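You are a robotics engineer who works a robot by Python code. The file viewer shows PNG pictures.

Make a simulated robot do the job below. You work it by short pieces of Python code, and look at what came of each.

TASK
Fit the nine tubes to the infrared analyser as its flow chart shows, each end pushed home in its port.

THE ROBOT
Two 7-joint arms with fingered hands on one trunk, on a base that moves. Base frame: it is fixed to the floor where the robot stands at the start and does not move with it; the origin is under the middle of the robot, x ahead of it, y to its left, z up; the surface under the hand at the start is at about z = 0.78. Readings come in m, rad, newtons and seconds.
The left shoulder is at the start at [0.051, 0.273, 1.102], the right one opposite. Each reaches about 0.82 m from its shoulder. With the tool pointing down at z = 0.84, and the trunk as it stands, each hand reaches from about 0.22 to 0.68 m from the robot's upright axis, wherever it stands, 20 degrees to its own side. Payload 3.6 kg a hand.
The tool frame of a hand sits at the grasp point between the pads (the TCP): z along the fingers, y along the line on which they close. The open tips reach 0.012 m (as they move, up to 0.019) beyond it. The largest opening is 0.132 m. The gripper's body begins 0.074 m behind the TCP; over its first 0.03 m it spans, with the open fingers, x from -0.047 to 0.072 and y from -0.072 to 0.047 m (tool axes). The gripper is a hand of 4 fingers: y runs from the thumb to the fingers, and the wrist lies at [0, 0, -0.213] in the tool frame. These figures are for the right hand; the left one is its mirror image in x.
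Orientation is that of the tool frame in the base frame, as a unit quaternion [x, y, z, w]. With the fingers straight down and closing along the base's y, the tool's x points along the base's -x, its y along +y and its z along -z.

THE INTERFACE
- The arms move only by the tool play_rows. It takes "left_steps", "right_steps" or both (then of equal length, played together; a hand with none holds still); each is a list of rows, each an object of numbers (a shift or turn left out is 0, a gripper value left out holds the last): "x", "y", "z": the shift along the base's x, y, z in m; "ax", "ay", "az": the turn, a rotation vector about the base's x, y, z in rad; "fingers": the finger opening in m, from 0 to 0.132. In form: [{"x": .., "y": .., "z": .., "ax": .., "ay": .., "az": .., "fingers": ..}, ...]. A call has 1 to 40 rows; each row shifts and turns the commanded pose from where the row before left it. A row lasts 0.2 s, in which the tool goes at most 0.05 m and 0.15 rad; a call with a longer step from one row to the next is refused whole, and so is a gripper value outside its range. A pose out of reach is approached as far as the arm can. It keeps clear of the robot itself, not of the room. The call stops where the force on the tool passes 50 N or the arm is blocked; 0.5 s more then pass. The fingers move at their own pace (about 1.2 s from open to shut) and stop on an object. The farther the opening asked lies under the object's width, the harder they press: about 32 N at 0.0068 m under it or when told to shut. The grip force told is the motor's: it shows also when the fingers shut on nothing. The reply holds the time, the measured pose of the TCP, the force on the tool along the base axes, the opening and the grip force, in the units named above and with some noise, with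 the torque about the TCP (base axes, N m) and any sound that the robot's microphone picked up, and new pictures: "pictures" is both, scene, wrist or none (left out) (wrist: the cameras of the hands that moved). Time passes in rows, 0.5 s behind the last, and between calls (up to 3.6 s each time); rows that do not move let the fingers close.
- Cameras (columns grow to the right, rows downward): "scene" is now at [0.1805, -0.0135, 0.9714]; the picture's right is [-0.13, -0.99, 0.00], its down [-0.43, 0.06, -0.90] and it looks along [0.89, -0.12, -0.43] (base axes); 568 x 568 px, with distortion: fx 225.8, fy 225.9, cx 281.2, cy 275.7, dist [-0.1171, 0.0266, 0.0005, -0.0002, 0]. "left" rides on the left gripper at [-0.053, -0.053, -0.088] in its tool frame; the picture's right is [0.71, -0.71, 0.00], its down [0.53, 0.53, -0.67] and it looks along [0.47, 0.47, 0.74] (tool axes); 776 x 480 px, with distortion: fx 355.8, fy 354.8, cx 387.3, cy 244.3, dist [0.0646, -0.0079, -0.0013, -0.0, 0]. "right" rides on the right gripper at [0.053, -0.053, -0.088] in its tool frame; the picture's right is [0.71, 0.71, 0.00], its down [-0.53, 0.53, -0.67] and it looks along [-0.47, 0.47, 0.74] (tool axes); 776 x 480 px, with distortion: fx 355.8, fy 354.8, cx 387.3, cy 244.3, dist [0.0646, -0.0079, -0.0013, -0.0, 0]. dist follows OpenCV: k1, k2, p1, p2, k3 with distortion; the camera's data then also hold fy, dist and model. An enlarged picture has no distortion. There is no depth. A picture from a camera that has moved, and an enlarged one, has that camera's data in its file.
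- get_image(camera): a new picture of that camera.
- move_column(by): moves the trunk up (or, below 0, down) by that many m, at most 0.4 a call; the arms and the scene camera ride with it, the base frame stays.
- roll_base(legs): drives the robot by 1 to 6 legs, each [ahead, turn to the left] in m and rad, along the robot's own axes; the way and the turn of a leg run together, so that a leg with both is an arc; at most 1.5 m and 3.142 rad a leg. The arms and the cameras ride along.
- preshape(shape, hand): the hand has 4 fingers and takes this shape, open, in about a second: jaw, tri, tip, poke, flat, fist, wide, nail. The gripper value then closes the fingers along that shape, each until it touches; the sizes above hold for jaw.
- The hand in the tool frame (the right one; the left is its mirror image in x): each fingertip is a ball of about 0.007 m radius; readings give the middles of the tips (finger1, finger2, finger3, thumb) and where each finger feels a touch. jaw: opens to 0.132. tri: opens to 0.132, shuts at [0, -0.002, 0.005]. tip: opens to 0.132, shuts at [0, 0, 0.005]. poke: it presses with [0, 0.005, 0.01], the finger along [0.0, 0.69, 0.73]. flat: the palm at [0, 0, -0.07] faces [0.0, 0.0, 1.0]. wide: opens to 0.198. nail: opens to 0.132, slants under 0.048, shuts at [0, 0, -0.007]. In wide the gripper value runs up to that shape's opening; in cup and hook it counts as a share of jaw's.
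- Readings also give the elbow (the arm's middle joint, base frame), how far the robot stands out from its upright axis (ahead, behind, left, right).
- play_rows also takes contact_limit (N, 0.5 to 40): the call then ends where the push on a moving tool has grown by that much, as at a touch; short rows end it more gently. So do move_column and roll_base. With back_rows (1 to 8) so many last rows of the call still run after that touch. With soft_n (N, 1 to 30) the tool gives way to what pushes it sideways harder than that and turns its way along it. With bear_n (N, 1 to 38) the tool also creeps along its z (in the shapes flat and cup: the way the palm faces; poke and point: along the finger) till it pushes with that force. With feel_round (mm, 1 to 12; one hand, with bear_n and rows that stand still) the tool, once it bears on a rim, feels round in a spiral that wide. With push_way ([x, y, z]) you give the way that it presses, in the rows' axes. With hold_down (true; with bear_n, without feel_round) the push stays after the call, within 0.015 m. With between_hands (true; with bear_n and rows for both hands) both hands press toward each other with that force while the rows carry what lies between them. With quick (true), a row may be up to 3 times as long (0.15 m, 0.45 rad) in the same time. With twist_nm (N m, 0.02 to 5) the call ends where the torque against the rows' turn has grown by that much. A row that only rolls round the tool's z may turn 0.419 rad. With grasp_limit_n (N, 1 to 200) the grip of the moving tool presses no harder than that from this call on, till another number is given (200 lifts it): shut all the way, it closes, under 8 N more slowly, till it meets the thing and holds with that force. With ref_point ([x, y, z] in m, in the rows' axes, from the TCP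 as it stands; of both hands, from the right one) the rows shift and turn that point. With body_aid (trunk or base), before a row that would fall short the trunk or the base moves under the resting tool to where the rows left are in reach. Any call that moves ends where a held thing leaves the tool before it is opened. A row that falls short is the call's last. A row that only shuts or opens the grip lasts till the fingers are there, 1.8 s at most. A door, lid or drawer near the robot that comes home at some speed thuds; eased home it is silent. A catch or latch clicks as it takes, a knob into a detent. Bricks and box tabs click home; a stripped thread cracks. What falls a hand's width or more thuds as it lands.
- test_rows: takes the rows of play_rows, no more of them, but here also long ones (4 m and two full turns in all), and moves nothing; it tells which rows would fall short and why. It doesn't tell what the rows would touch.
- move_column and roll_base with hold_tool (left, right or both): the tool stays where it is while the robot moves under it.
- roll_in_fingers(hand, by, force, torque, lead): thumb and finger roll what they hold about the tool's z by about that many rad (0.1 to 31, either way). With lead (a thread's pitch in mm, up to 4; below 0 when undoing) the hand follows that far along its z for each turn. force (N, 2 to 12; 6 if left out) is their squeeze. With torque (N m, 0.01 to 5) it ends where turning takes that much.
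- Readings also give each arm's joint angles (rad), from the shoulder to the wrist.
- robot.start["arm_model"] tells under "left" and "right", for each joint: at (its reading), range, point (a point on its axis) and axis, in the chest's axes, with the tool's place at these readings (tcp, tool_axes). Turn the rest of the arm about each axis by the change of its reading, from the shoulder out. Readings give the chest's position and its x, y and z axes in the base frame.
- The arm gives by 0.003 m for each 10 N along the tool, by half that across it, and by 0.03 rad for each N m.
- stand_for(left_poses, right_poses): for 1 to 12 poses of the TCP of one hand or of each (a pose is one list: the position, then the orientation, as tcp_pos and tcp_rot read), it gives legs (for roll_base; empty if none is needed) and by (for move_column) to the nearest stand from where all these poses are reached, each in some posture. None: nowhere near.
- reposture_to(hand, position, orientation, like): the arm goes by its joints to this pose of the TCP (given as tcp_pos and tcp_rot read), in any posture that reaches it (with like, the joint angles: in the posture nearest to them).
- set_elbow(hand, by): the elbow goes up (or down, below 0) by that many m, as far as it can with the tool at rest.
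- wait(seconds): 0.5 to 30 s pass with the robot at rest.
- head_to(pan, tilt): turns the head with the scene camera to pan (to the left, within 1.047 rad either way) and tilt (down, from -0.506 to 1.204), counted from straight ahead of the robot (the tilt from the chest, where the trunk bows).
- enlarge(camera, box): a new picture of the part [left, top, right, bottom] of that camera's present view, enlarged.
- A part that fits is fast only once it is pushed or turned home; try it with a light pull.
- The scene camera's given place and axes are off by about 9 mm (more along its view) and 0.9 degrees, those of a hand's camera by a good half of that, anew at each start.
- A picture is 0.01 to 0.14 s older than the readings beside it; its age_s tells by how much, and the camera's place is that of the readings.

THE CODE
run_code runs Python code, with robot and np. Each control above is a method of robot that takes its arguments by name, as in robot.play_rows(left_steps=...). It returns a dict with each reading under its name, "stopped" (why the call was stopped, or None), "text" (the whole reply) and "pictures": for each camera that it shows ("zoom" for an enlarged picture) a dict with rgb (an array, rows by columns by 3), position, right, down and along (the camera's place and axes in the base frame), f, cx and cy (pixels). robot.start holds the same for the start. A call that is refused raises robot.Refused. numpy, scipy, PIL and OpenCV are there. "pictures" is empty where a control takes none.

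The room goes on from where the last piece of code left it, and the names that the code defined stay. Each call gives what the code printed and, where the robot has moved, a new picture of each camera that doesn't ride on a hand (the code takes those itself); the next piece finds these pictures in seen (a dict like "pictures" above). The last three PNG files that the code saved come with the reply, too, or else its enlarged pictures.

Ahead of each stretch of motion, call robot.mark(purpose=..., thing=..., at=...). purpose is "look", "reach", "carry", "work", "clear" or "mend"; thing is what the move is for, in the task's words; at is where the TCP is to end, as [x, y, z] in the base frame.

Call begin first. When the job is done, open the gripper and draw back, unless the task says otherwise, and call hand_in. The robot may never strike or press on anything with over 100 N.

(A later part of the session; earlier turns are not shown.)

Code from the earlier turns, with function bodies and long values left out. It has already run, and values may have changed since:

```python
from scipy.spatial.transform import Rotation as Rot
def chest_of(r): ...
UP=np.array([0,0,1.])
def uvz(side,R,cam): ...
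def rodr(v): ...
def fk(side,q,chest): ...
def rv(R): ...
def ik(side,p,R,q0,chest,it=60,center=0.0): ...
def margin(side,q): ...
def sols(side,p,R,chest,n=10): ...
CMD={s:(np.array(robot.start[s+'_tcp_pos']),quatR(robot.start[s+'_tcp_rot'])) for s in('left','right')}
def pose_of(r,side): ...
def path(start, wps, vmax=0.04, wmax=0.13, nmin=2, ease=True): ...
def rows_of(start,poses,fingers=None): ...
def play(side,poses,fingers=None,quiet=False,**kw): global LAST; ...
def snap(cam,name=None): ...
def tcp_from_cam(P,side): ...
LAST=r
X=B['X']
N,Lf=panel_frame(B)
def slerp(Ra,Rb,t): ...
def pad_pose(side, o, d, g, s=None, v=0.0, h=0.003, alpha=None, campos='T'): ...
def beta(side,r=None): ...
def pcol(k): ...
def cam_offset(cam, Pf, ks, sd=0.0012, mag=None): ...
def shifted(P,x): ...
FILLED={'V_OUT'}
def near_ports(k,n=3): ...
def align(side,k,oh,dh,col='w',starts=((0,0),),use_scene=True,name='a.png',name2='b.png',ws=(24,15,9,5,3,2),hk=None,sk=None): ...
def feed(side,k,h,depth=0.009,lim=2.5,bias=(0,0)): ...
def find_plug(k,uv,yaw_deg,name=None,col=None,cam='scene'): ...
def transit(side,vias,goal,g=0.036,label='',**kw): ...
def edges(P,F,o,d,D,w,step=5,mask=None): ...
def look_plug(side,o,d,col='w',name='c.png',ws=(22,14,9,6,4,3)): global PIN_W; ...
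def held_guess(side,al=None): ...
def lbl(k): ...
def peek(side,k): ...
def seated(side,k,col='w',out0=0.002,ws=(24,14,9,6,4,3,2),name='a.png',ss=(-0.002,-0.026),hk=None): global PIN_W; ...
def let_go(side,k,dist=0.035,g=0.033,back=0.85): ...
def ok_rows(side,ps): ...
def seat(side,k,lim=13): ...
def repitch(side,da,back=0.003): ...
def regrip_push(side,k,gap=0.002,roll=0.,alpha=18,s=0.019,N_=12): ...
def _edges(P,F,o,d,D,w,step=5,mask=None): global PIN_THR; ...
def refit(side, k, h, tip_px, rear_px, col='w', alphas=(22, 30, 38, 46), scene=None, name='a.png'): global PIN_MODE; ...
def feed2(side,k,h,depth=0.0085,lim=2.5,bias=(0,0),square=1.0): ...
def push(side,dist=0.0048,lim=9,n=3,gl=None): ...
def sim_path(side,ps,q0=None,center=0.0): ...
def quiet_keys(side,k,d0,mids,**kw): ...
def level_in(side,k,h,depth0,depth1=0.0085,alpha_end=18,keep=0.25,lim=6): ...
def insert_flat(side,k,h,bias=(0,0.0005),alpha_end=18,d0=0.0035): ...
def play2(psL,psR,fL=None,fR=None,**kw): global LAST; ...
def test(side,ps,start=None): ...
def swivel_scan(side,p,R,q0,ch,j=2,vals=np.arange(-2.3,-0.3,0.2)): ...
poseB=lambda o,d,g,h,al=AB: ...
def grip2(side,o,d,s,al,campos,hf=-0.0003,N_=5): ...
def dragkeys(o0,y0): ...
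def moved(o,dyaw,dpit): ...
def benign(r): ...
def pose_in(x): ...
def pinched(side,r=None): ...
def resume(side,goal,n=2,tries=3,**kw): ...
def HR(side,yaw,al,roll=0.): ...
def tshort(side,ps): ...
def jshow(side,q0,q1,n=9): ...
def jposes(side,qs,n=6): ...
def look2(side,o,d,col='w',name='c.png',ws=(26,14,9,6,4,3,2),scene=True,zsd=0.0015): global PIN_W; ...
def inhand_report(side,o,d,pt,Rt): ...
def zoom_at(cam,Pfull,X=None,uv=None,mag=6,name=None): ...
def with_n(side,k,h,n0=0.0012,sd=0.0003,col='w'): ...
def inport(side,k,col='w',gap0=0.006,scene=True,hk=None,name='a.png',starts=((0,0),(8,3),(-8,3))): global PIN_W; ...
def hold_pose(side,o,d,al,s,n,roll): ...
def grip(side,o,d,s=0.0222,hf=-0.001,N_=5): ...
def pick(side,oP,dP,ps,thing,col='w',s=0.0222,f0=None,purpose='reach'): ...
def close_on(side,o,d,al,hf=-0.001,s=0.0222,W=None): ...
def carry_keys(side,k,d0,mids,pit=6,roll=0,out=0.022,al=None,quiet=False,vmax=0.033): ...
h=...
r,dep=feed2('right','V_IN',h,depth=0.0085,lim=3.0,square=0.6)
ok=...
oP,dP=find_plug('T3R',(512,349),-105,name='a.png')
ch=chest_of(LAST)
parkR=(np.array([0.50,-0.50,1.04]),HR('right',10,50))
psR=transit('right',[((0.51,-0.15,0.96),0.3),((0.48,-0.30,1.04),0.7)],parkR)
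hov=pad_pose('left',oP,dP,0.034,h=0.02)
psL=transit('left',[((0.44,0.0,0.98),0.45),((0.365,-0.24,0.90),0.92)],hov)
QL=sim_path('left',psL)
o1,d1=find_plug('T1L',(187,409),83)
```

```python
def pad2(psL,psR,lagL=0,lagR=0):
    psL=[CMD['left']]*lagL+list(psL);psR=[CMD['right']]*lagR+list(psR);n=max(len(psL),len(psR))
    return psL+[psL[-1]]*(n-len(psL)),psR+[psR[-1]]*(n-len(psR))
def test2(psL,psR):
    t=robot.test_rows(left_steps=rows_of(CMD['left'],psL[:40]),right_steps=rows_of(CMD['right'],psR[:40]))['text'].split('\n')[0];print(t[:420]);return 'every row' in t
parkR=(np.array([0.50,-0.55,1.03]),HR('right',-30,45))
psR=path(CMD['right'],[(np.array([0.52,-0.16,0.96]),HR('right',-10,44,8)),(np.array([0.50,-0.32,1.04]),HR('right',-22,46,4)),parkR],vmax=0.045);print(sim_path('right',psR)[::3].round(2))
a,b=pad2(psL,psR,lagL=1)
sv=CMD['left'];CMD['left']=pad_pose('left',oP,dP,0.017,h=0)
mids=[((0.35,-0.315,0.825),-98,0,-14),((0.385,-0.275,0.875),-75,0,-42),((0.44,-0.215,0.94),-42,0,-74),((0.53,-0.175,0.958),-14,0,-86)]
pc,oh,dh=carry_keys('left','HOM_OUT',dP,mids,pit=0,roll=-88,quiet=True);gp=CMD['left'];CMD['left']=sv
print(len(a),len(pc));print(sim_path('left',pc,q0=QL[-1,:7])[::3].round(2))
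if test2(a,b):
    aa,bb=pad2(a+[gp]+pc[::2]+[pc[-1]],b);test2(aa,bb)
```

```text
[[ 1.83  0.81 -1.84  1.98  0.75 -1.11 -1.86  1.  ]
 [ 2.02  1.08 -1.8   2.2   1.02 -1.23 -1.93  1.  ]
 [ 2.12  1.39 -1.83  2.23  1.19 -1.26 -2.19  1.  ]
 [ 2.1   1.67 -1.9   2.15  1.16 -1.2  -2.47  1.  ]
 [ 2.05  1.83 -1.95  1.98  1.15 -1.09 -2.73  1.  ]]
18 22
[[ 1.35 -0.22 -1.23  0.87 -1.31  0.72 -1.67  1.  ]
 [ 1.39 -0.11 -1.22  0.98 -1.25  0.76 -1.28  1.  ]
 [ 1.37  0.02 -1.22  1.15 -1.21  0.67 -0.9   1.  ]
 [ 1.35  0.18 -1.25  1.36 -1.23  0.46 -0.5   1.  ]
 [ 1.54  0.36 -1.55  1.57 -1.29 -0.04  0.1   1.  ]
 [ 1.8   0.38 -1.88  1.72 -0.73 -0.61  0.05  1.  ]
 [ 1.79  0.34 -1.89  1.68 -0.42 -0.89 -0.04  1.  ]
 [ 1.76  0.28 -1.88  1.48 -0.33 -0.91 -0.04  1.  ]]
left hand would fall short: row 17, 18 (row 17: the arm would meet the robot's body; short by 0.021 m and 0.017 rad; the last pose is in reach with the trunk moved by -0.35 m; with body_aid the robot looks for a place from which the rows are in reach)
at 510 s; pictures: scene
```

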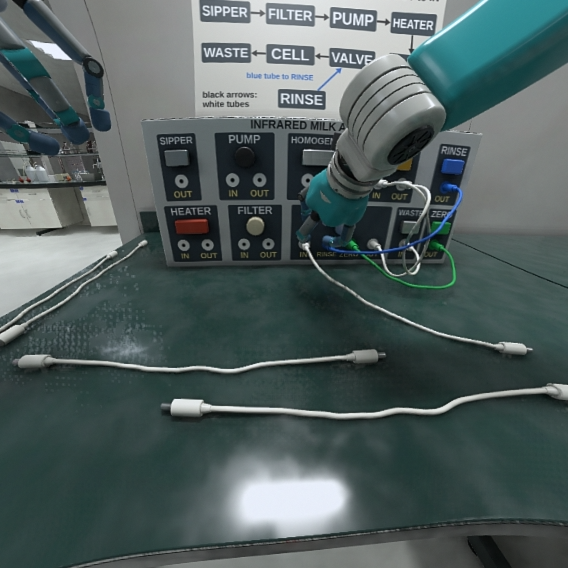

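```python
hov=pad_pose('right',oP,dP,0.034,h=0.02)
psR=transit('right',[((0.49,-0.15,0.915),0.25),((0.385,-0.27,0.90),0.8)],hov);QR=sim_path('right',psR);print(QR[::3].round(2))
sv=CMD['right']
for roll in (-88,-82,-75):
    CMD['right']=gp=pad_pose('right',oP,dP,0.017,h=0)
    mids=[((0.35,-0.315,0.825),-98,0,-14),((0.385,-0.275,0.875),-75,0,-42),((0.44,-0.215,0.94),-42,0,max(-72,roll+8)),((0.53,-0.175,0.958),-14,0,roll+2)]
    pc,oh,dh=carry_keys('right','HOM_OUT',dP,mids,pit=0,roll=roll,quiet=True);CMD['right']=sv
    full=psR[::2]+[gp]+pc+[(pc[-1][0]+0.038*N,pc[-1][1])];print(roll,len(full),tshort('right',full)[:230]);print(sim_path('right',pc,q0=QR[-1,:7])[::4].round(2))
```

```text
n 16 wrist min z 0.952, min to panel 0.238 | palm min z 0.872 | cam min z 0.950, to panel 0.096
every row is in reach
[[ 1.81  0.77 -1.84  1.97  0.74 -1.16 -1.82  1.  ]
 [ 1.88  0.71 -1.78  2.09  0.99 -1.56 -1.53  1.  ]
 [ 1.86  0.66 -1.75  2.09  1.23 -1.81 -1.25  1.  ]
 [ 1.81  0.69 -1.75  2.05  1.44 -1.94 -1.    1.  ]
 [ 1.73  0.77 -1.78  2.02  1.61 -1.98 -0.75  1.  ]
 [ 1.58  0.79 -1.85  1.94  1.61 -1.92 -0.6   1.  ]]
-88 32 right hand would fall short: row 25, 26, 27, 28, 29, 30, 31 (row 25: the arm would meet the robot's body; short by 0.016 m and 0.122 rad; another posture of the arm reaches the last pose; with body_aid the robot looks for a place 
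[[ 1.56  0.75 -1.86  1.91  1.61 -1.92 -0.6   1.  ]
 [ 1.65  0.68 -1.82  1.8   1.73 -2.01 -1.13  1.  ]
 [ 1.85  0.47 -2.    1.66  1.83 -2.01 -1.68  1.  ]
 [ 2.04  0.24 -2.14  1.61  1.81 -2.01 -2.2   1.  ]
 [ 2.12  0.12 -2.21  1.63  1.53 -1.96 -2.59  1.  ]
 [ 2.11  0.09 -2.36  1.54  1.15 -1.71 -2.85  1.  ]]
-82 32 every row is in reach
[[ 1.56  0.75 -1.86  1.91  1.61 -1.92 -0.6   1.  ]
 [ 1.64  0.68 -1.82  1.8   1.73 -2.01 -1.12  1.  ]
 [ 1.84  0.47 -1.99  1.67  1.83 -2.01 -1.67  1.  ]
 [ 2.03  0.24 -2.15  1.6   1.83 -2.01 -2.18  1.  ]
 [ 2.13  0.14 -2.19  1.65  1.54 -1.94 -2.54  1.  ]
 [ 2.13  0.13 -2.32  1.56  1.15 -1.67 -2.79  1.  ]]
-75 31 every row is in reach
[[ 1.56  0.75 -1.86  1.91  1.61 -1.92 -0.6   1.  ]
 [ 1.65  0.67 -1.82  1.8   1.73 -2.01 -1.14  1.  ]
 [ 1.86  0.46 -2.    1.66  1.83 -2.01 -1.69  1.  ]
 [ 2.05  0.25 -2.12  1.63  1.78 -2.01 -2.19  1.  ]
 [ 2.14  0.2  -2.16  1.7   1.42 -1.88 -2.53  1.  ]
 [ 2.12  0.2  -2.27  1.58  1.11 -1.63 -2.74  1.  ]]
at 510 s; pictures: scene
```

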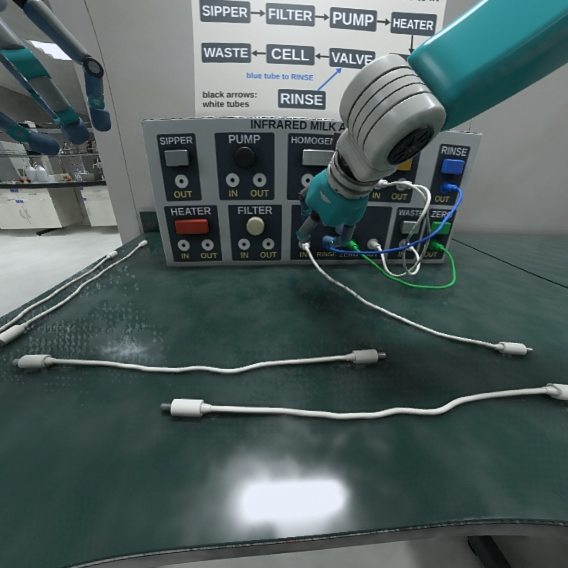

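```python
dP=pick('right',oP,dP,psR,'white tube, end for HOMOGENISER OUT')
```

```text
t=513.6 right pos [ 0.3448 -0.3214  0.8215] err(mm) [-0.2 -1.7 -2.1] rot err [ 7. -5. -1.] F [-0.1, 0.4, 0.4] gap 0.0364 grip 0.1 | stopped: None
[1.81, 0.703, -2.129, 1.95, 1.749, -1.665, -0.63]
  plug [ 0.3392 -0.3351  0.7863] yaw -106.2 140 [0.14] [0.99] vs expected mm [-1.4 -0.5 -0.1] | hand err [-0.9 -1.5 -1.9]
t=520.2 right pos [ 0.3452 -0.3165  0.7996] err(mm) [0.7 0.6 1.8] rot err [-2. -4. -2.] F [-0.3, -2.0, 5.3] gap 0.0221 grip 5.0 | stopped: None
    right_touch: [-, [-0.0025, 0.013, 0.0039], [-0.0134, 0.0029, 0.0037], -]
[(1, 'tip u,z', np.float64(-10.8), np.float64(4.3), 'touch', np.float64(-11.0), np.float64(3.9)), (2, 'tip u,z', np.float64(-11.2), np.float64(3.9), 'touch', np.float64(-11.5), np.float64(3.7))]
at 522 s; pictures: scene, c.png, b.png
```

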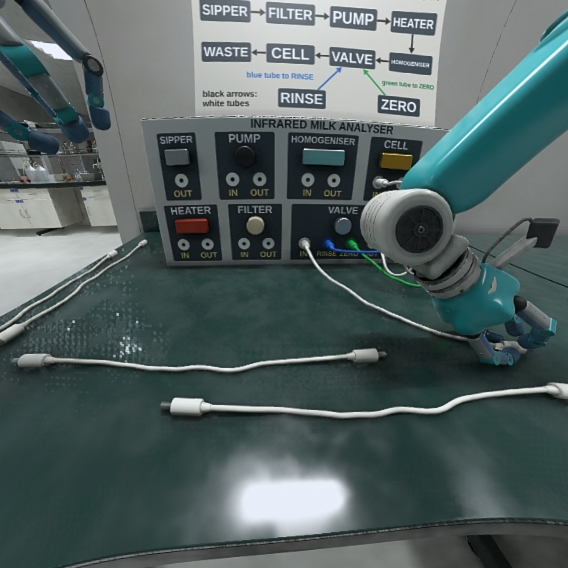

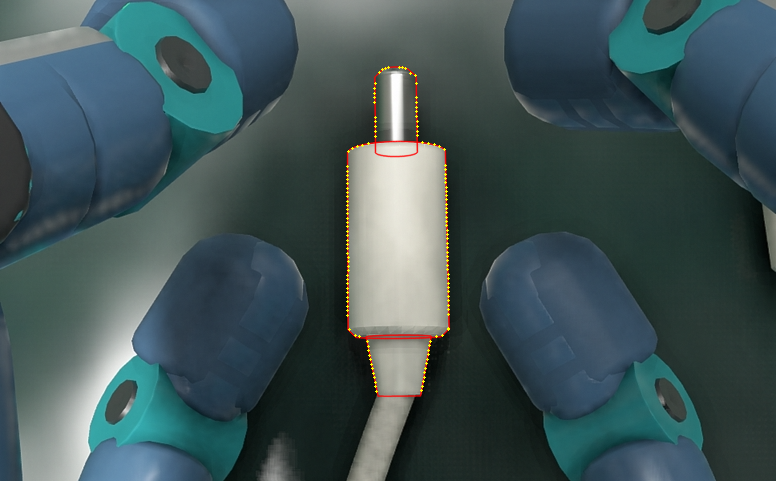

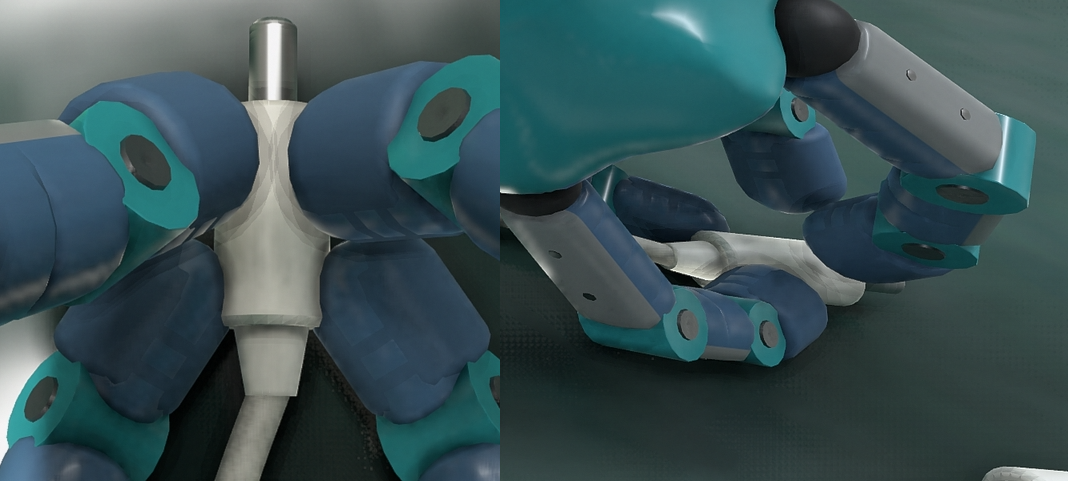

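```python
mids=[((0.352,-0.315,0.825),-98,0,-12),((0.39,-0.275,0.875),-75,0,-38),((0.45,-0.218,0.938),-42,0,-64),((0.535,-0.176,0.957),-14,0,-77)]
ps,oh,dh=carry_keys('right','HOM_OUT',dP,mids,pit=0,roll=-81)
if test('right',ps+[(ps[-1][0]+0.038*N,ps[-1][1])]):
    robot.mark(purpose='carry',thing='white tube to HOMOGENISER OUT',at=ps[-1][0].tolist())
    r=play('right',ps,grasp_limit_n=7);beta('right');print(r['right_joint angles'])
    snap('right','c.png')
    if not r['stopped']:
        h=align('right','HOM_OUT',oh,dh,starts=((0,0),(6,0),(-6,0),(0,-6)),hk=['HOM_OUT','HOM_IN'],sk=['FIL_IN','HEAT_OUT'],use_scene=False,name2=None)
```

```text
n 21 wrist min z 0.938, min to panel 0.211 | palm min z 0.860 | cam min z 0.939, to panel 0.080
every row is in reach
every row is in reach
t=530.1 right pos [ 0.5822 -0.1466  0.9588] err(mm) [ 1.5 -0.7  2.5] rot err [5. 1. 2.] F [0.8, 0.0, 0.9] gap 0.022 grip 7.1 | stopped: None
    right_touch: [-, [-0.0029, 0.0121, 0.0043], [-0.0126, 0.003, 0.0038], -]
[(1, 'tip u,z', np.float64(-10.9), np.float64(3.9), 'touch', np.float64(-10.6), np.float64(4.3)), (2, 'tip u,z', np.float64(-11.2), np.float64(3.9), 'touch', np.float64(-11.0), np.float64(3.8))]
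[2.082, 0.182, -2.265, 1.55, 1.066, -1.693, -2.822]
  right panel seen off (out,left,up) [ 0.09 -0.96  1.55] inliers {'HOM_OUT': 104, 'HOM_IN': 92}
  scene panel seen off (out,left,up) [ 0.34 -0.1   0.27] inliers {'FIL_IN': 120, 'HEAT_OUT': 120}
  starts [(96, [-2.2, 1.0]), (96, [-2.2, 1.0]), (96, [-2.2, 1.0]), (96, [-2.2, 1.0])]
  plug yaw,pitch to port [1.4 1. ] n [85, 45] [0.16, 0.36] [0.95, 0.93] | in hand [ 0.8 -0.1 22.2] alpha 38.3 yaw -0.9 s 22.2 n 1.4
  TIP (out,left,up) mm [20.12  2.18  1.3 ]
at 536 s; pictures: scene, c.png, a.png
```

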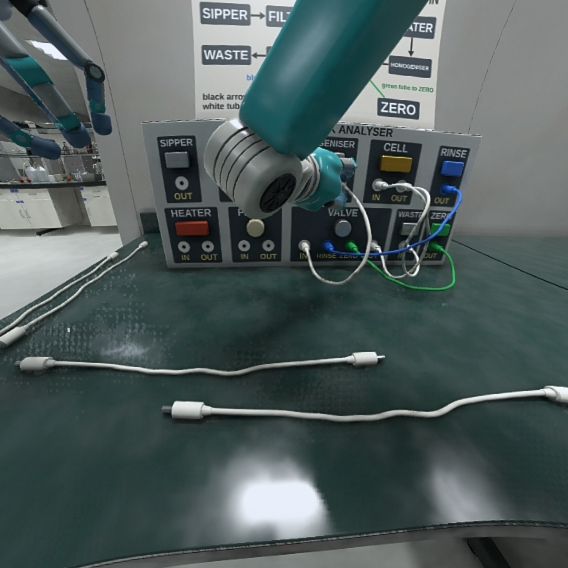

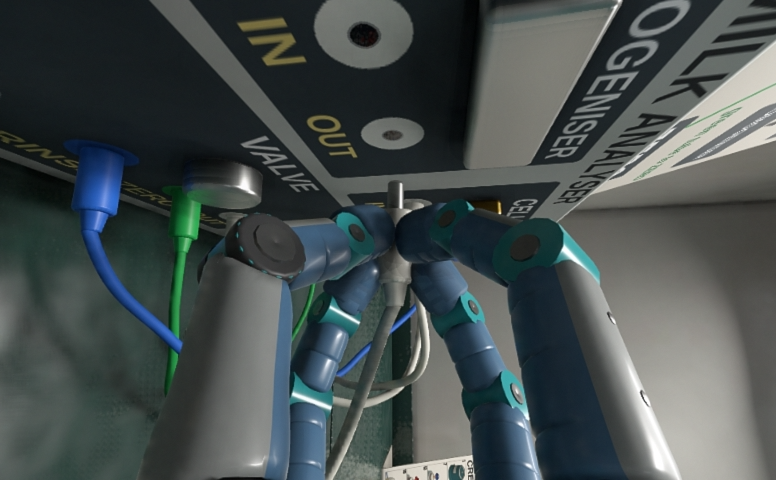

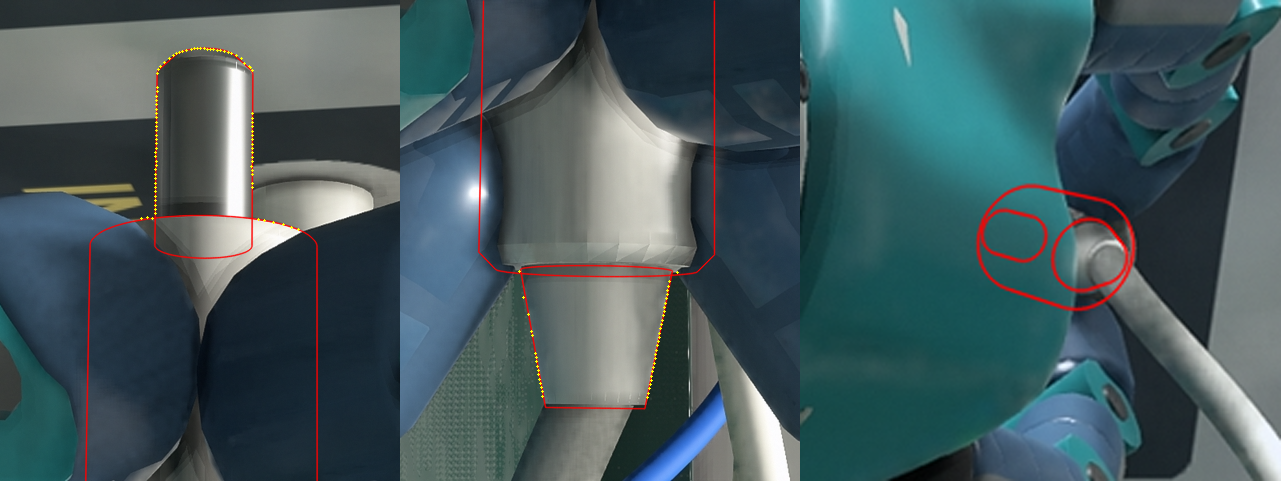

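```python
def insert3(side,k,h,alpha_end=27,square=0.7,bias=(0,0),d0=0.0045,d1=0.009,gl=9,lim=12):
    # one flowing feed: square up, enter, flatten while going deeper; then push
    p0,R0=CMD[side];tip=h['tip'];dl=X[k]+bias[0]*Lf+bias[1]*UP-tip;ax=dl@N;lat=dl-ax*N;w=np.cross(h['d'],N)*square
    ss=[s for s in np.arange(ax-0.003,0.0035,-0.0045)][::-1]+[ax-0.0005,ax+0.002,ax+d0];ps=[]
    for s in ss:
        a=min(1,s/max(1e-4,(ax-0.007)));Q=rodr(w*a);ps.append((tip+N*s+lat*a+Q@(p0-tip),Q@R0))
    p1,R1=ps[-1];u,v,z=uvz(side,R1,'T');piv=p1-0.0118*u+0.0055*z;d=R1@h['dh'];L=(p1+R1@h['oh']+0.012*d-piv)@d
    lat2=(d-(d@N)*N)*L*0.6;a0=np.arcsin(np.clip(-(z@np.cross(N,v)),-1,1));da=max(0,a0-np.radians(alpha_end))
    for a,b in(((0.35,0.25),(0.75,0.6),(1,1)) if da>0.03 else ((0.5,0.5),(1,1))):
        Q=rodr(-v*da*a);ps.append((piv+lat2*a+N*(d1-d0)*b+Q@(p1-piv),Q@R1))
    if not ok_rows(side,ps): print('NOT IN REACH');test(side,ps);return False
    robot.mark(purpose='work',thing='tube end into '+lbl(k),at=(ps[-1][0]+0.003*N).tolist())
    r=play(side,ps,contact_limit=3.5);beta(side);pt,Rt=tcp_from_cam(snap(side),side);pm=0.5*(pt+pose_of(r,side)[0])
    dep=(pm-ps[-1][0])@N+d1;left=np.degrees(np.linalg.norm(rv(Rt@ps[-1][1].T)));print('  flatten %.1f deg (left %.1f), pin depth by travel %.1f mm'%(np.degrees(da),left,dep*1000))
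    if dep<0.0065 or left>4 or not pinched(side): return False
    ok=push(side,0.012-dep+0.0038,lim=lim,n=3,gl=gl);beta(side)
    if ok: FILLED.add(k)
    return ok
ok=insert3('right','HOM_OUT',h,alpha_end=28);peek('right','HOM_OUT')
```

```text
t=540.5 right pos [ 0.6087 -0.1491  0.9571] err(mm) [-0.8 -0.9  0.7] rot err [-7.  2. -4.] F [-0.2, -1.2, -0.1] gap 0.022 grip 7.0 | stopped: None
    right_touch: [-, [-0.0032, 0.0133, 0.0044], [-0.013, 0.0035, 0.0044], -]
[(1, 'tip u,z', np.float64(-11.0), np.float64(4.6), 'touch', np.float64(-11.7), np.float64(4.4)), (2, 'tip u,z', np.float64(-11.2), np.float64(3.9), 'touch', np.float64(-11.7), np.float64(4.4))]
  flatten 9.9 deg (left 0.4), pin depth by travel 8.0 mm
t=542.3 right pos [ 0.613  -0.1486  0.9568] err(mm) [-4.2  0.1  0.4] rot err [-5.  3. -9.] F [-6.5, -2.0, 0.9] gap 0.0212 grip 9.2 | stopped: None
    right_touch: [-, [-0.0034, 0.0127, 0.0041], [-0.0127, 0.0027, 0.004], -]
    heard: snap
  SNAP
[(1, 'tip u,z', np.float64(-10.9), np.float64(3.8), 'touch', np.float64(-11.4), np.float64(4.1)), (2, 'tip u,z', np.float64(-11.2), np.float64(3.9), 'touch', np.float64(-10.9), np.float64(4.0))]
at 544 s; pictures: scene, b.png
```

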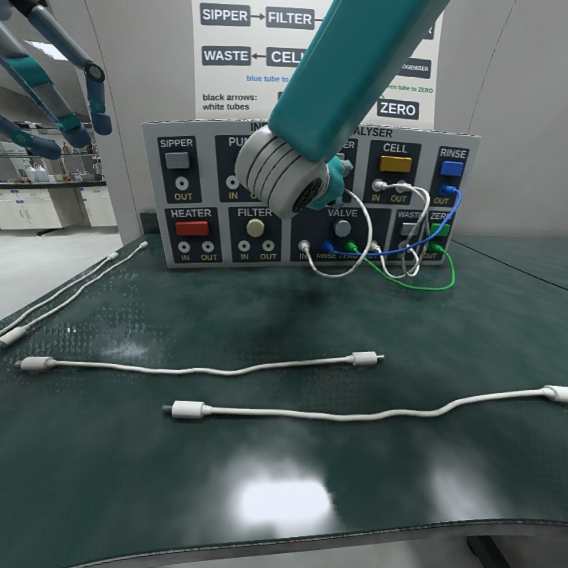

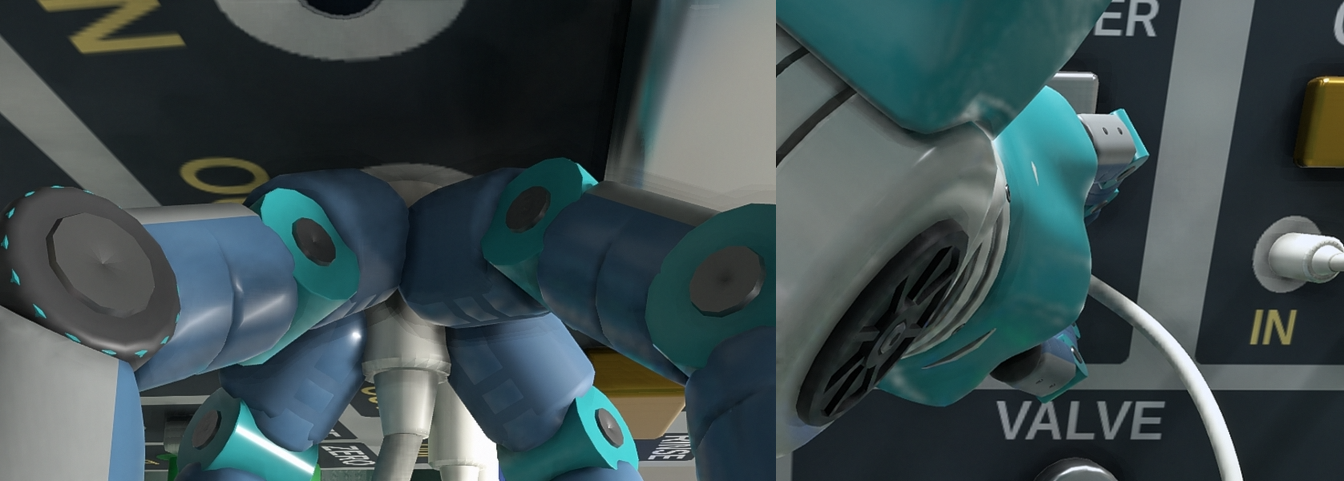

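```python
def let_go(side,k,dist=0.06,g=0.032,back=0.85,lift=0.0):
    p0,R0=CMD[side];z=R0[:,2];zz=z-(z@N)*N;F=-np.array(LAST[side+'_ft_force'])@N;p0=p0-N*max(0,F)/2600
    ps=[(p0,R0),(p0-N*0.003,R0),(p0-N*0.010-zz*0.002,R0),(p0-N*0.022-zz*0.016,R0),(p0-N*dist*back-zz*dist+lift*UP,R0)]
    if not test(side,ps): return None
    robot.mark(purpose='clear',thing='tube end in '+lbl(k),at=ps[-1][0].tolist())
    return play(side,ps,fingers=[None,g,g,g+0.002,g+0.002])
r=let_go('right','HOM_OUT',dist=0.07,back=0.7,lift=0.01);print(LAST['right_joint angles']);ch=chest_of(LAST)
oP,dP=find_plug('T2L',(34,362),86,name='a.png')
hov=pad_pose('left',oP,dP,0.034,h=0.02);S=sols('left',*hov,ch,n=14);print([(q.round(2).tolist(),round(margin('left',q),2)) for q in S])
for al,roll in((37,25),(22,25)):
    g,oh,dh=hold_pose('left',X['HEAT_OUT'],N,al,0.022,0.002,roll);print(al,[(q.round(2).tolist(),round(margin('left',q),2)) for q in sols('left',*g,ch,n=12)[:3]])
qL=np.array(LAST['left_joint angles']);g_=pad_pose('left',oP,dP,0.034,h=0.12);q1,ok=ik('left',*g_,[1.81,0.7,-2.13,1.95,1.75,-1.67,-0.63],ch);print(qL,q1.round(2));jshow('left',qL,q1)
```

```text
every row is in reach
t=548.2 right pos [ 0.5681 -0.1134  0.9737] err(mm) [ 0.2 -0.2  1.3] rot err [-4.  2. -4.] F [-0.5, 0.5, -0.4] gap 0.0331 grip 0.1 | stopped: None
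[2.15, 0.199, -2.215, 1.684, 0.983, -1.698, -2.803]
T2L o [0.3875 0.2589 0.7864] yaw,pitch [86.6  0.1] [0.3] [0.74] moved(mm) [ 1.8 -0.3  0.1]
[([1.91, 0.42, -2.14, 1.85, 1.71, -1.62, -0.79], 0.39)]
37 [([1.7, 0.4, -1.87, 1.45, 0.69, -1.27, -2.4], 0.61), ([1.77, 0.37, -1.97, 1.45, -2.39, 1.21, 0.81], 0.47)]
22 [([1.55, 0.45, -1.82, 1.57, 0.25, -1.37, -2.3], 0.64), ([1.88, 0.28, -2.26, 1.55, -2.63, 1.21, 1.24], 0.24)]
[ 1.773  1.244 -1.323  2.011 -1.342  1.19   0.23 ] [ 2.04  0.6  -1.97  1.95  1.78 -1.81 -0.87]
0.00 tcp [0.461 0.171 1.021] palm [0.436 0.198 1.103] cam [0.513 0.191 1.137] wrist [0.403 0.235 1.216] elbow [0.26  0.487 1.2  ]
0.12 tcp [0.417 0.065 1.039] palm [0.412 0.126 1.105] cam [0.494 0.12  1.127] wrist [0.406 0.208 1.196] elbow [0.277 0.467 1.203]
0.25 tcp [ 0.409 -0.008  1.081] palm [0.409 0.073 1.121] cam [0.492 0.079 1.129] wrist [0.407 0.182 1.176] elbow [0.292 0.446 1.206]
0.38 tcp [ 0.448 -0.044  1.104] palm [0.43  0.041 1.126] cam [0.51  0.069 1.117] wrist [0.406 0.158 1.156] elbow [0.305 0.424 1.209]
0.50 tcp [ 0.507 -0.041  1.08 ] palm [0.463 0.034 1.103] cam [0.525 0.087 1.082] wrist [0.402 0.136 1.135] elbow [0.316 0.401 1.213]
0.62 tcp [0.546 0.003 1.013] palm [0.483 0.051 1.056] cam [0.516 0.126 1.037] wrist [0.397 0.116 1.114] elbow [0.325 0.377 1.217]
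0.75 tcp [0.535 0.081 0.938] palm [0.474 0.088 1.003] cam [0.479 0.172 1.009] wrist [0.391 0.099 1.093] elbow [0.331 0.352 1.22 ]
0.88 tcp [0.473 0.172 0.899] palm [0.435 0.135 0.972] cam [0.427 0.207 1.015] wrist [0.384 0.085 1.072] elbow [0.336 0.327 1.223]
1.00 tcp [0.387 0.243 0.924] palm [0.382 0.172 0.978] cam [0.385 0.216 1.05 ] wrist [0.377 0.074 1.052] elbow [0.338 0.301 1.226]
at 548 s; pictures: scene, a.png
```

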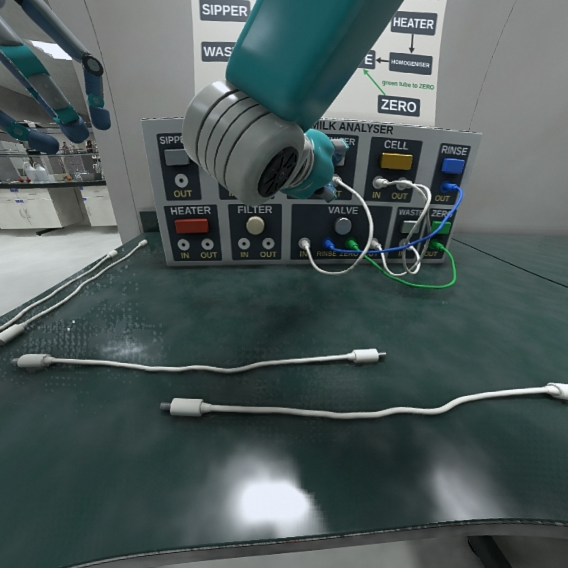

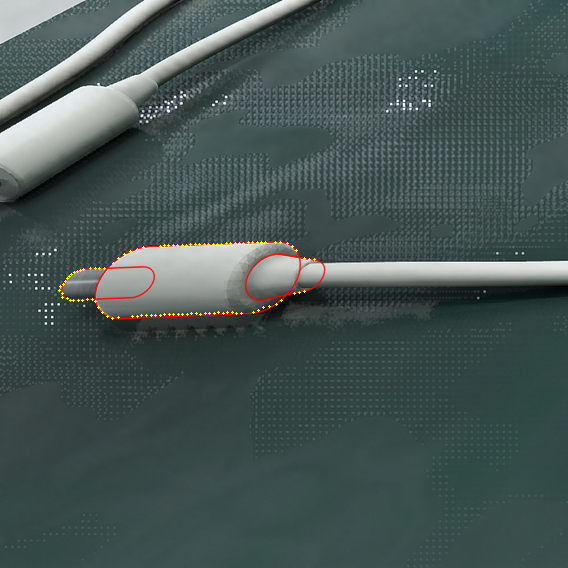

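```python
hov=pad_pose('right',oP,dP,0.034,h=0.02);S=sols('right',*hov,ch,n=16);print([(q.round(2).tolist(),round(margin('right',q),2)) for q in S])
for al,roll in((37,25),(22,25)):
    g,oh,dh=hold_pose('right',X['HEAT_OUT'],N,al,0.022,0.002,roll);print(al,[(q.round(2).tolist(),round(margin('right',q),2)) for q in sols('right',*g,ch,n=12)[:3]])
o6,d6=find_plug('T6F',(143,243),-4,name='a.png');o7,d7=find_plug('T7F',(112,256),-2,name='b.png')
for o_,d_ in((o6,d6),(o7,d7)):
    print([(q.round(2).tolist(),round(margin('left',q),2)) for q in sols('left',*pad_pose('left',o_,d_,0.02,h=0),ch,n=14)[:4]])
for al,roll in((37,-30),(25,-30)):
    g,oh,dh=hold_pose('left',X['FIL_IN'],N,al,0.022,0.002,roll);print(al,[(q.round(2).tolist(),round(margin('left',q),2)) for q in sols('left',*g,ch,n=12)[:3]])
```

```text
[([1.46, 0.12, -1.48, 1.4, -1.89, 0.44, -0.63], 0.52), ([1.86, 0.06, -1.94, 1.39, -0.27, -0.03, -1.74], 0.47), ([1.2, 0.06, -1.19, 1.39, 1.11, -0.71, 2.31], 0.46), ([1.89, 0.05, -1.98, 1.39, 2.17, 0.06, 2.14], 0.45)]
37 [([1.47, 0.19, -1.47, 1.2, 0.43, -1.02, -1.9], 0.59), ([1.76, 0.15, -1.9, 1.2, -2.48, 0.85, 1.59], 0.38)]
22 [([1.35, 0.09, -1.43, 1.17, 0.02, -1.2, -1.78], 0.49)]
T6F o [0.824  0.2983 0.7864] yaw,pitch [-4.2  0. ] [0.2] [0.73] moved(mm) [-5.7 -1.6  0.1]
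T7F o [0.7587 0.348  0.7863] yaw,pitch [-5.3 -0.2] [0.48] [0.7] moved(mm) [23.7 10.6  0.1]
[]
[([0.83, 0.3, 0.17, 1.02, 0.35, -0.9, 2.17], 0.71), ([1.08, 0.83, -1.08, 1.04, -2.28, 0.51, -0.17], 0.58), ([1.53, 0.83, -2.09, 1.04, 0.61, -0.17, -2.28], 0.48)]
37 [([1.34, 0.58, -1.43, 1.57, 0.34, -0.84, -1.92], 0.95), ([1.39, 0.58, -1.5, 1.57, -2.8, 0.82, 1.29], 0.06)]
25 [([1.32, 0.52, -1.51, 1.59, 0.02, -1.01, -1.66], 0.92)]
at 548 s; pictures: a.png, b.png
```

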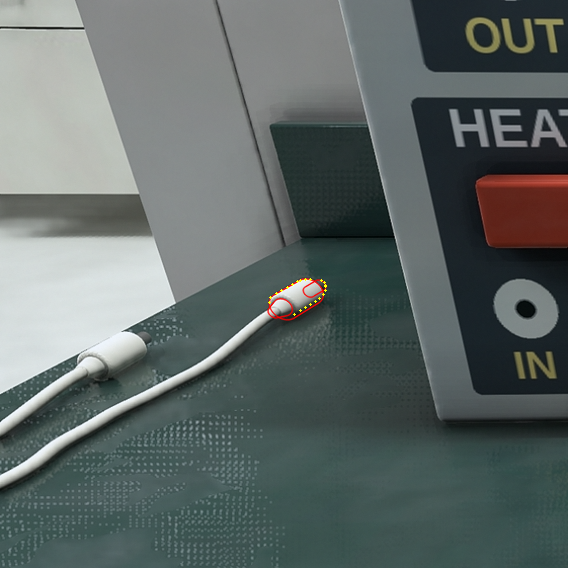

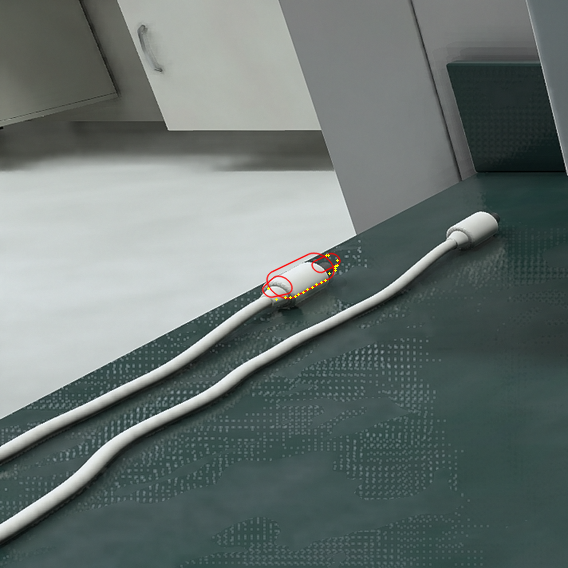

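```python
def p7(g): return list(g[0])+list(Rot.from_matrix(g[1]).as_quat())
for al in (37,34):
    g=pad_pose('left',o6,d6,0.02,h=0,alpha=np.radians(al));W=g[0]-0.213*g[1][:,2];print(al,W,np.linalg.norm(W-fk('left',qL,ch)[2][1]))
    print(tshort('left',[g])[:400]);print(robot.stand_for(left_poses=[p7(g)]))
    q,ok=ik('left',*g,[1.1,0.6,-1.1,0.5,0.6,-0.3,-2.2],ch,it=200);print(q.round(2),ok,fk('left',q,ch)[0]-g[0])
print(X['T6F'],X['T7F'])
```

```text
37 [0.6358 0.312  0.9279] 0.6076351912425326
left hand would fall short: row 1 (row 1: the arm is stretched; short by 0.006 m and 0.017 rad; the last pose is in reach with the trunk moved by -0.15 m; with body_aid the robot looks for a place from which the rows are in reach)
{'stopped': None, 'text': 'legs: [[0.15, 0.0]]\nby: 0.0', 'legs': [[0.15, 0.0]], 'by': 0.0, 'pictures': {}}
[ 1.49  0.55 -2.04  0.59  1.38 -0.18 -3.  ] False [-0.0051  0.0098  0.02  ]
34 [0.6287 0.3125 0.919 ] 0.6033673604362775
every row is in reach
{'stopped': None, 'text': 'legs: [[0.15, 0.0]]\nby: 0.0', 'legs': [[0.15, 0.0]], 'by': 0.0, 'pictures': {}}
[ 1.49  0.49 -2.24  0.56  1.56 -0.08 -3.  ] False [-0.0077 -0.0012  0.0012]
[0.8127 0.2995 0.7862] [0.7316 0.3438 0.7862]
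at 548 s; pictures: scene
```

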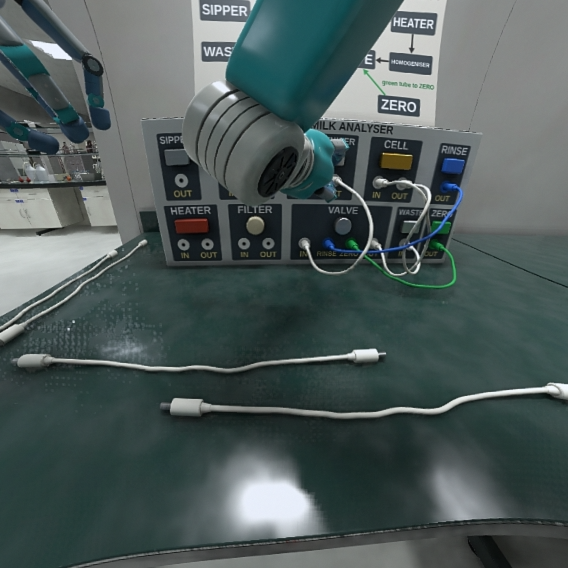

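```python
parkL=(np.array([0.69,0.37,1.0]),HR('left',-5,40))
psL=path(CMD['left'],[(np.array([0.53,0.31,1.03]),slerp(CMD['left'][1],parkL[1],0.5)),parkL],vmax=0.045)
hov=pad_pose('right',oP,dP,0.034,h=0.02)
psR=path(CMD['right'],[(np.array([0.53,-0.03,0.975]),HR('right',8,32,-55)),(np.array([0.46,0.14,0.92]),HR('right',55,37,-18)),(hov[0]+[0.005,-0.01,0.035],HR('right',83,37,-2)),hov])
QR=sim_path('right',psR);print(QR[::3].round(2));print(sim_path('left',psL)[::3].round(2))
sv=CMD['right'];CMD['right']=gp=pad_pose('right',oP,dP,0.017,h=0)
mids=[((0.425,0.245,0.835),72,6,5),((0.49,0.185,0.85),42,8,15),((0.55,0.115,0.836),12,6,23)]
pc,oh,dh=carry_keys('right','HEAT_OUT',dP,mids,pit=4,roll=25,quiet=True);CMD['right']=sv
a,b=pad2(psL,psR,lagR=2);print(len(a),len(pc))
if test2(a,b):
    aa,bb=pad2(a,b+[gp]+pc+[(pc[-1][0]+0.036*N,pc[-1][1])]);print(len(aa));test2(aa,bb)
```

```text
[[ 2.15  0.2  -2.18  1.69  0.98 -1.68 -2.77  1.  ]
 [ 2.17  0.23 -1.99  1.76  0.98 -1.62 -2.57  1.  ]
 [ 2.15  0.3  -1.87  1.85  0.89 -1.4  -2.55  1.  ]
 [ 2.06  0.35 -1.8   1.87  0.74 -1.12 -2.54  1.  ]
 [ 1.93  0.34 -1.74  1.81  0.59 -0.79 -2.56  1.  ]
 [ 1.87  0.22 -1.77  1.63  0.67 -0.37 -2.7   1.  ]
 [ 1.83  0.08 -1.9   1.4   0.72 -0.04 -2.77  1.  ]]
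[[ 1.76  1.3  -1.32  2.03 -1.36  1.18  0.2   1.  ]
 [ 1.68  1.5  -1.34  1.98 -1.51  1.09 -0.    1.  ]
 [ 1.59  1.42 -1.38  1.72 -1.74  0.88 -0.09  1.  ]
 [ 1.55  1.24 -1.41  1.45 -1.86  0.75 -0.12  1.  ]]
21 15
every row is in reach
38
every row is in reach
at 548 s; pictures: scene
```

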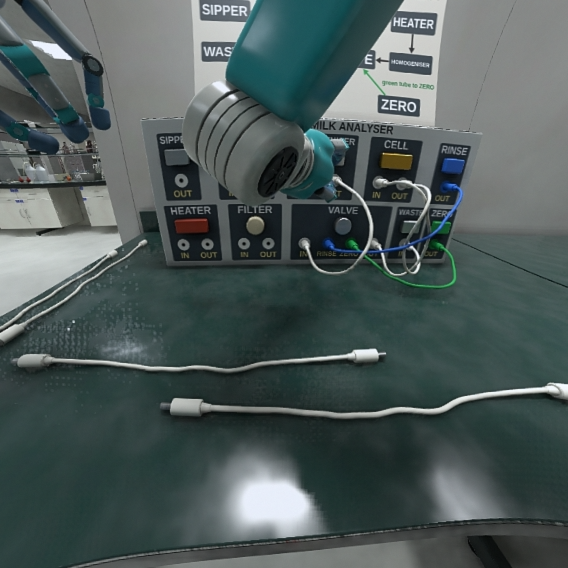

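```python
robot.mark(purpose='reach',thing='white tube, end for HEATER OUT',at=gp[0].tolist())
r=play2(a,b,0.034,None);print(r['right_joint angles'],r['left_joint angles'])
if not r['stopped']:
    oP,dP,f=look_plug('right',oP,dP)
    if f['inl'][0]>0.7 and len(f['Es'][0][0])>60: r=grip('right',oP,dP)
```

```text
t=553.5 left pos [0.6922 0.3712 1.    ] err(mm) [2.2 1.2 0. ] rot err [4. 4. 1.] F [-0.1, -0.1, 0.0] gap 0.0336 grip 0.1 | stopped: None
t=553.5 right pos [0.3855 0.2419 0.8252] err(mm) [-1.1 -1.5  1.6] rot err [-3. -1. -5.] F [1.3, 0.0, -0.2] gap 0.0331 grip 0.1 | stopped: None
[1.817, 0.072, -1.908, 1.4, 0.571, -0.054, -2.628] [1.52, 1.234, -1.388, 1.442, -1.878, 0.752, -0.126]
  plug [0.3868 0.26   0.7866] yaw 86.4 137 [0.14] [0.99] vs expected mm [-0.7  1.1  0.2] | hand err [-0.7 -0.9  1.9]
t=560.1 right pos [0.3868 0.2435 0.8002] err(mm) [1.2 2.3 2.3] rot err [-6. -4.  6.] F [1.0, -0.1, 6.2] gap 0.0262 grip 5.2 | stopped: None
    right_touch: [-, [-0.0047, 0.0345, -0.0028], [-0.0132, 0.0035, 0.0042], -]
[(1, 'tip u,z', np.float64(-11.5), np.float64(3.4), 'touch', np.float64(-27.7), np.float64(-2.8)), (2, 'tip u,z', np.float64(-11.2), np.float64(3.3), 'touch', np.float64(-11.8), np.float64(4.2))]
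at 562 s; pictures: scene, c.png, b.png
```

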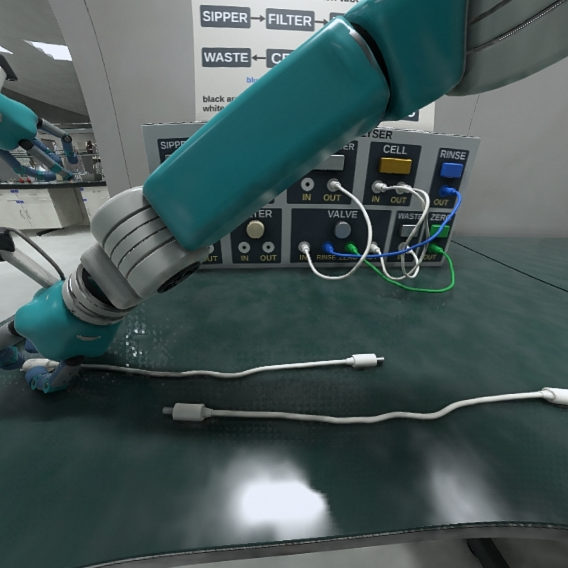

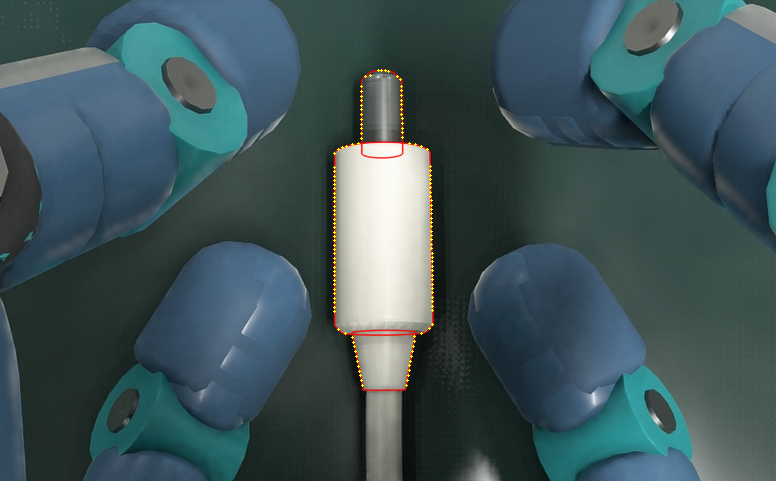

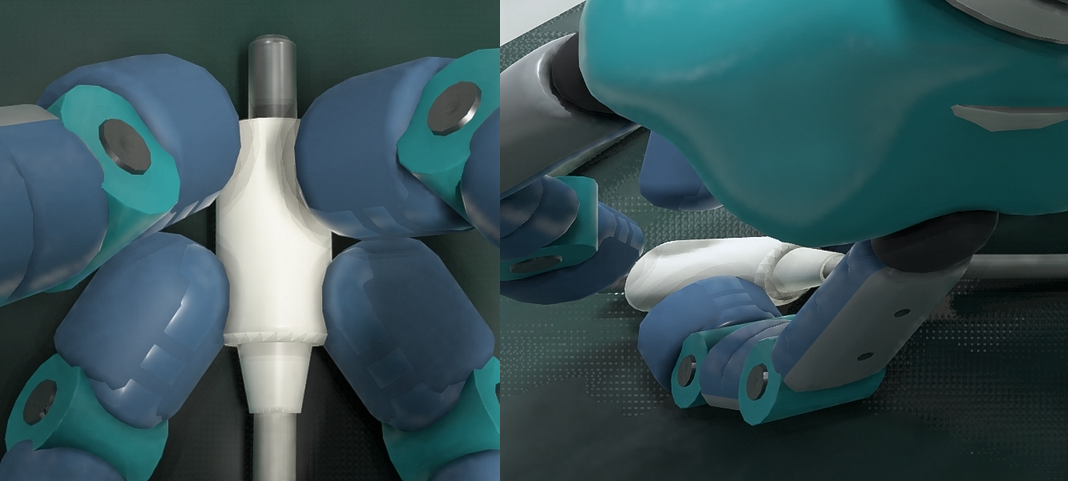

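```python
mids=[((0.44,0.245,0.835),70,6,5),((0.52,0.20,0.848),40,7,15),((0.578,0.122,0.834),10,5,23)]
ps,oh,dh=carry_keys('right','HEAT_OUT',dP,mids,pit=4,roll=25)
if test('right',ps+[(ps[-1][0]+0.038*N,ps[-1][1])]):
    robot.mark(purpose='carry',thing='white tube to HEATER OUT',at=ps[-1][0].tolist())
    r=play('right',ps,grasp_limit_n=7);beta('right');print(r['right_joint angles'])
    snap('right','c.png')
    if not r['stopped']:
        h=align('right','HEAT_OUT',oh,dh,starts=((0,0),(6,0),(-6,0)),hk=['HEAT_OUT','HEAT_IN'],sk=['HOM_IN','SIP_OUT'],use_scene=False,name2=None)
```

```text
n 15 wrist min z 0.938, min to panel 0.231 | palm min z 0.860 | cam min z 0.939, to panel 0.089
every row is in reach
every row is in reach
t=568.2 right pos [0.596  0.0841 0.8395] err(mm) [ 1.8  0.5 -0.2] rot err [1. 1. 3.] F [0.4, 0.3, -0.1] gap 0.0254 grip 7.2 | stopped: None
    right_touch: [-, [-0.0045, 0.0132, 0.0038], [-0.0128, 0.0034, 0.004], -]
[(1, 'tip u,z', np.float64(-11.5), np.float64(3.4), 'touch', np.float64(-12.5), np.float64(3.8)), (2, 'tip u,z', np.float64(-10.5), np.float64(2.7), 'touch', np.float64(-11.5), np.float64(4.0))]
[1.276, 0.168, -1.312, 1.342, 0.147, -1.175, -1.969]
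  right panel seen off (out,left,up) [0.46 1.78 1.07] inliers {'HEAT_OUT': 116, 'HEAT_IN': 112}
  scene panel seen off (out,left,up) [-0.19 -0.4   0.38] inliers {'HOM_IN': 0, 'SIP_OUT': 14}
  starts [(134, [-4.1, 6.9]), (134, [-4.1, 6.8]), (85, [-6.8, 13.8])]
  plug yaw,pitch to port [-0.6  6.9] n [91, 67] [0.1, 0.24] [1.0, 0.93] | in hand [-0.5 -0.1 20.8] alpha 39.9 yaw 0.4 s 20.2 n 2.1
  TIP (out,left,up) mm [22.85 -0.72  0.68]
at 574 s; pictures: scene, c.png, a.png
```

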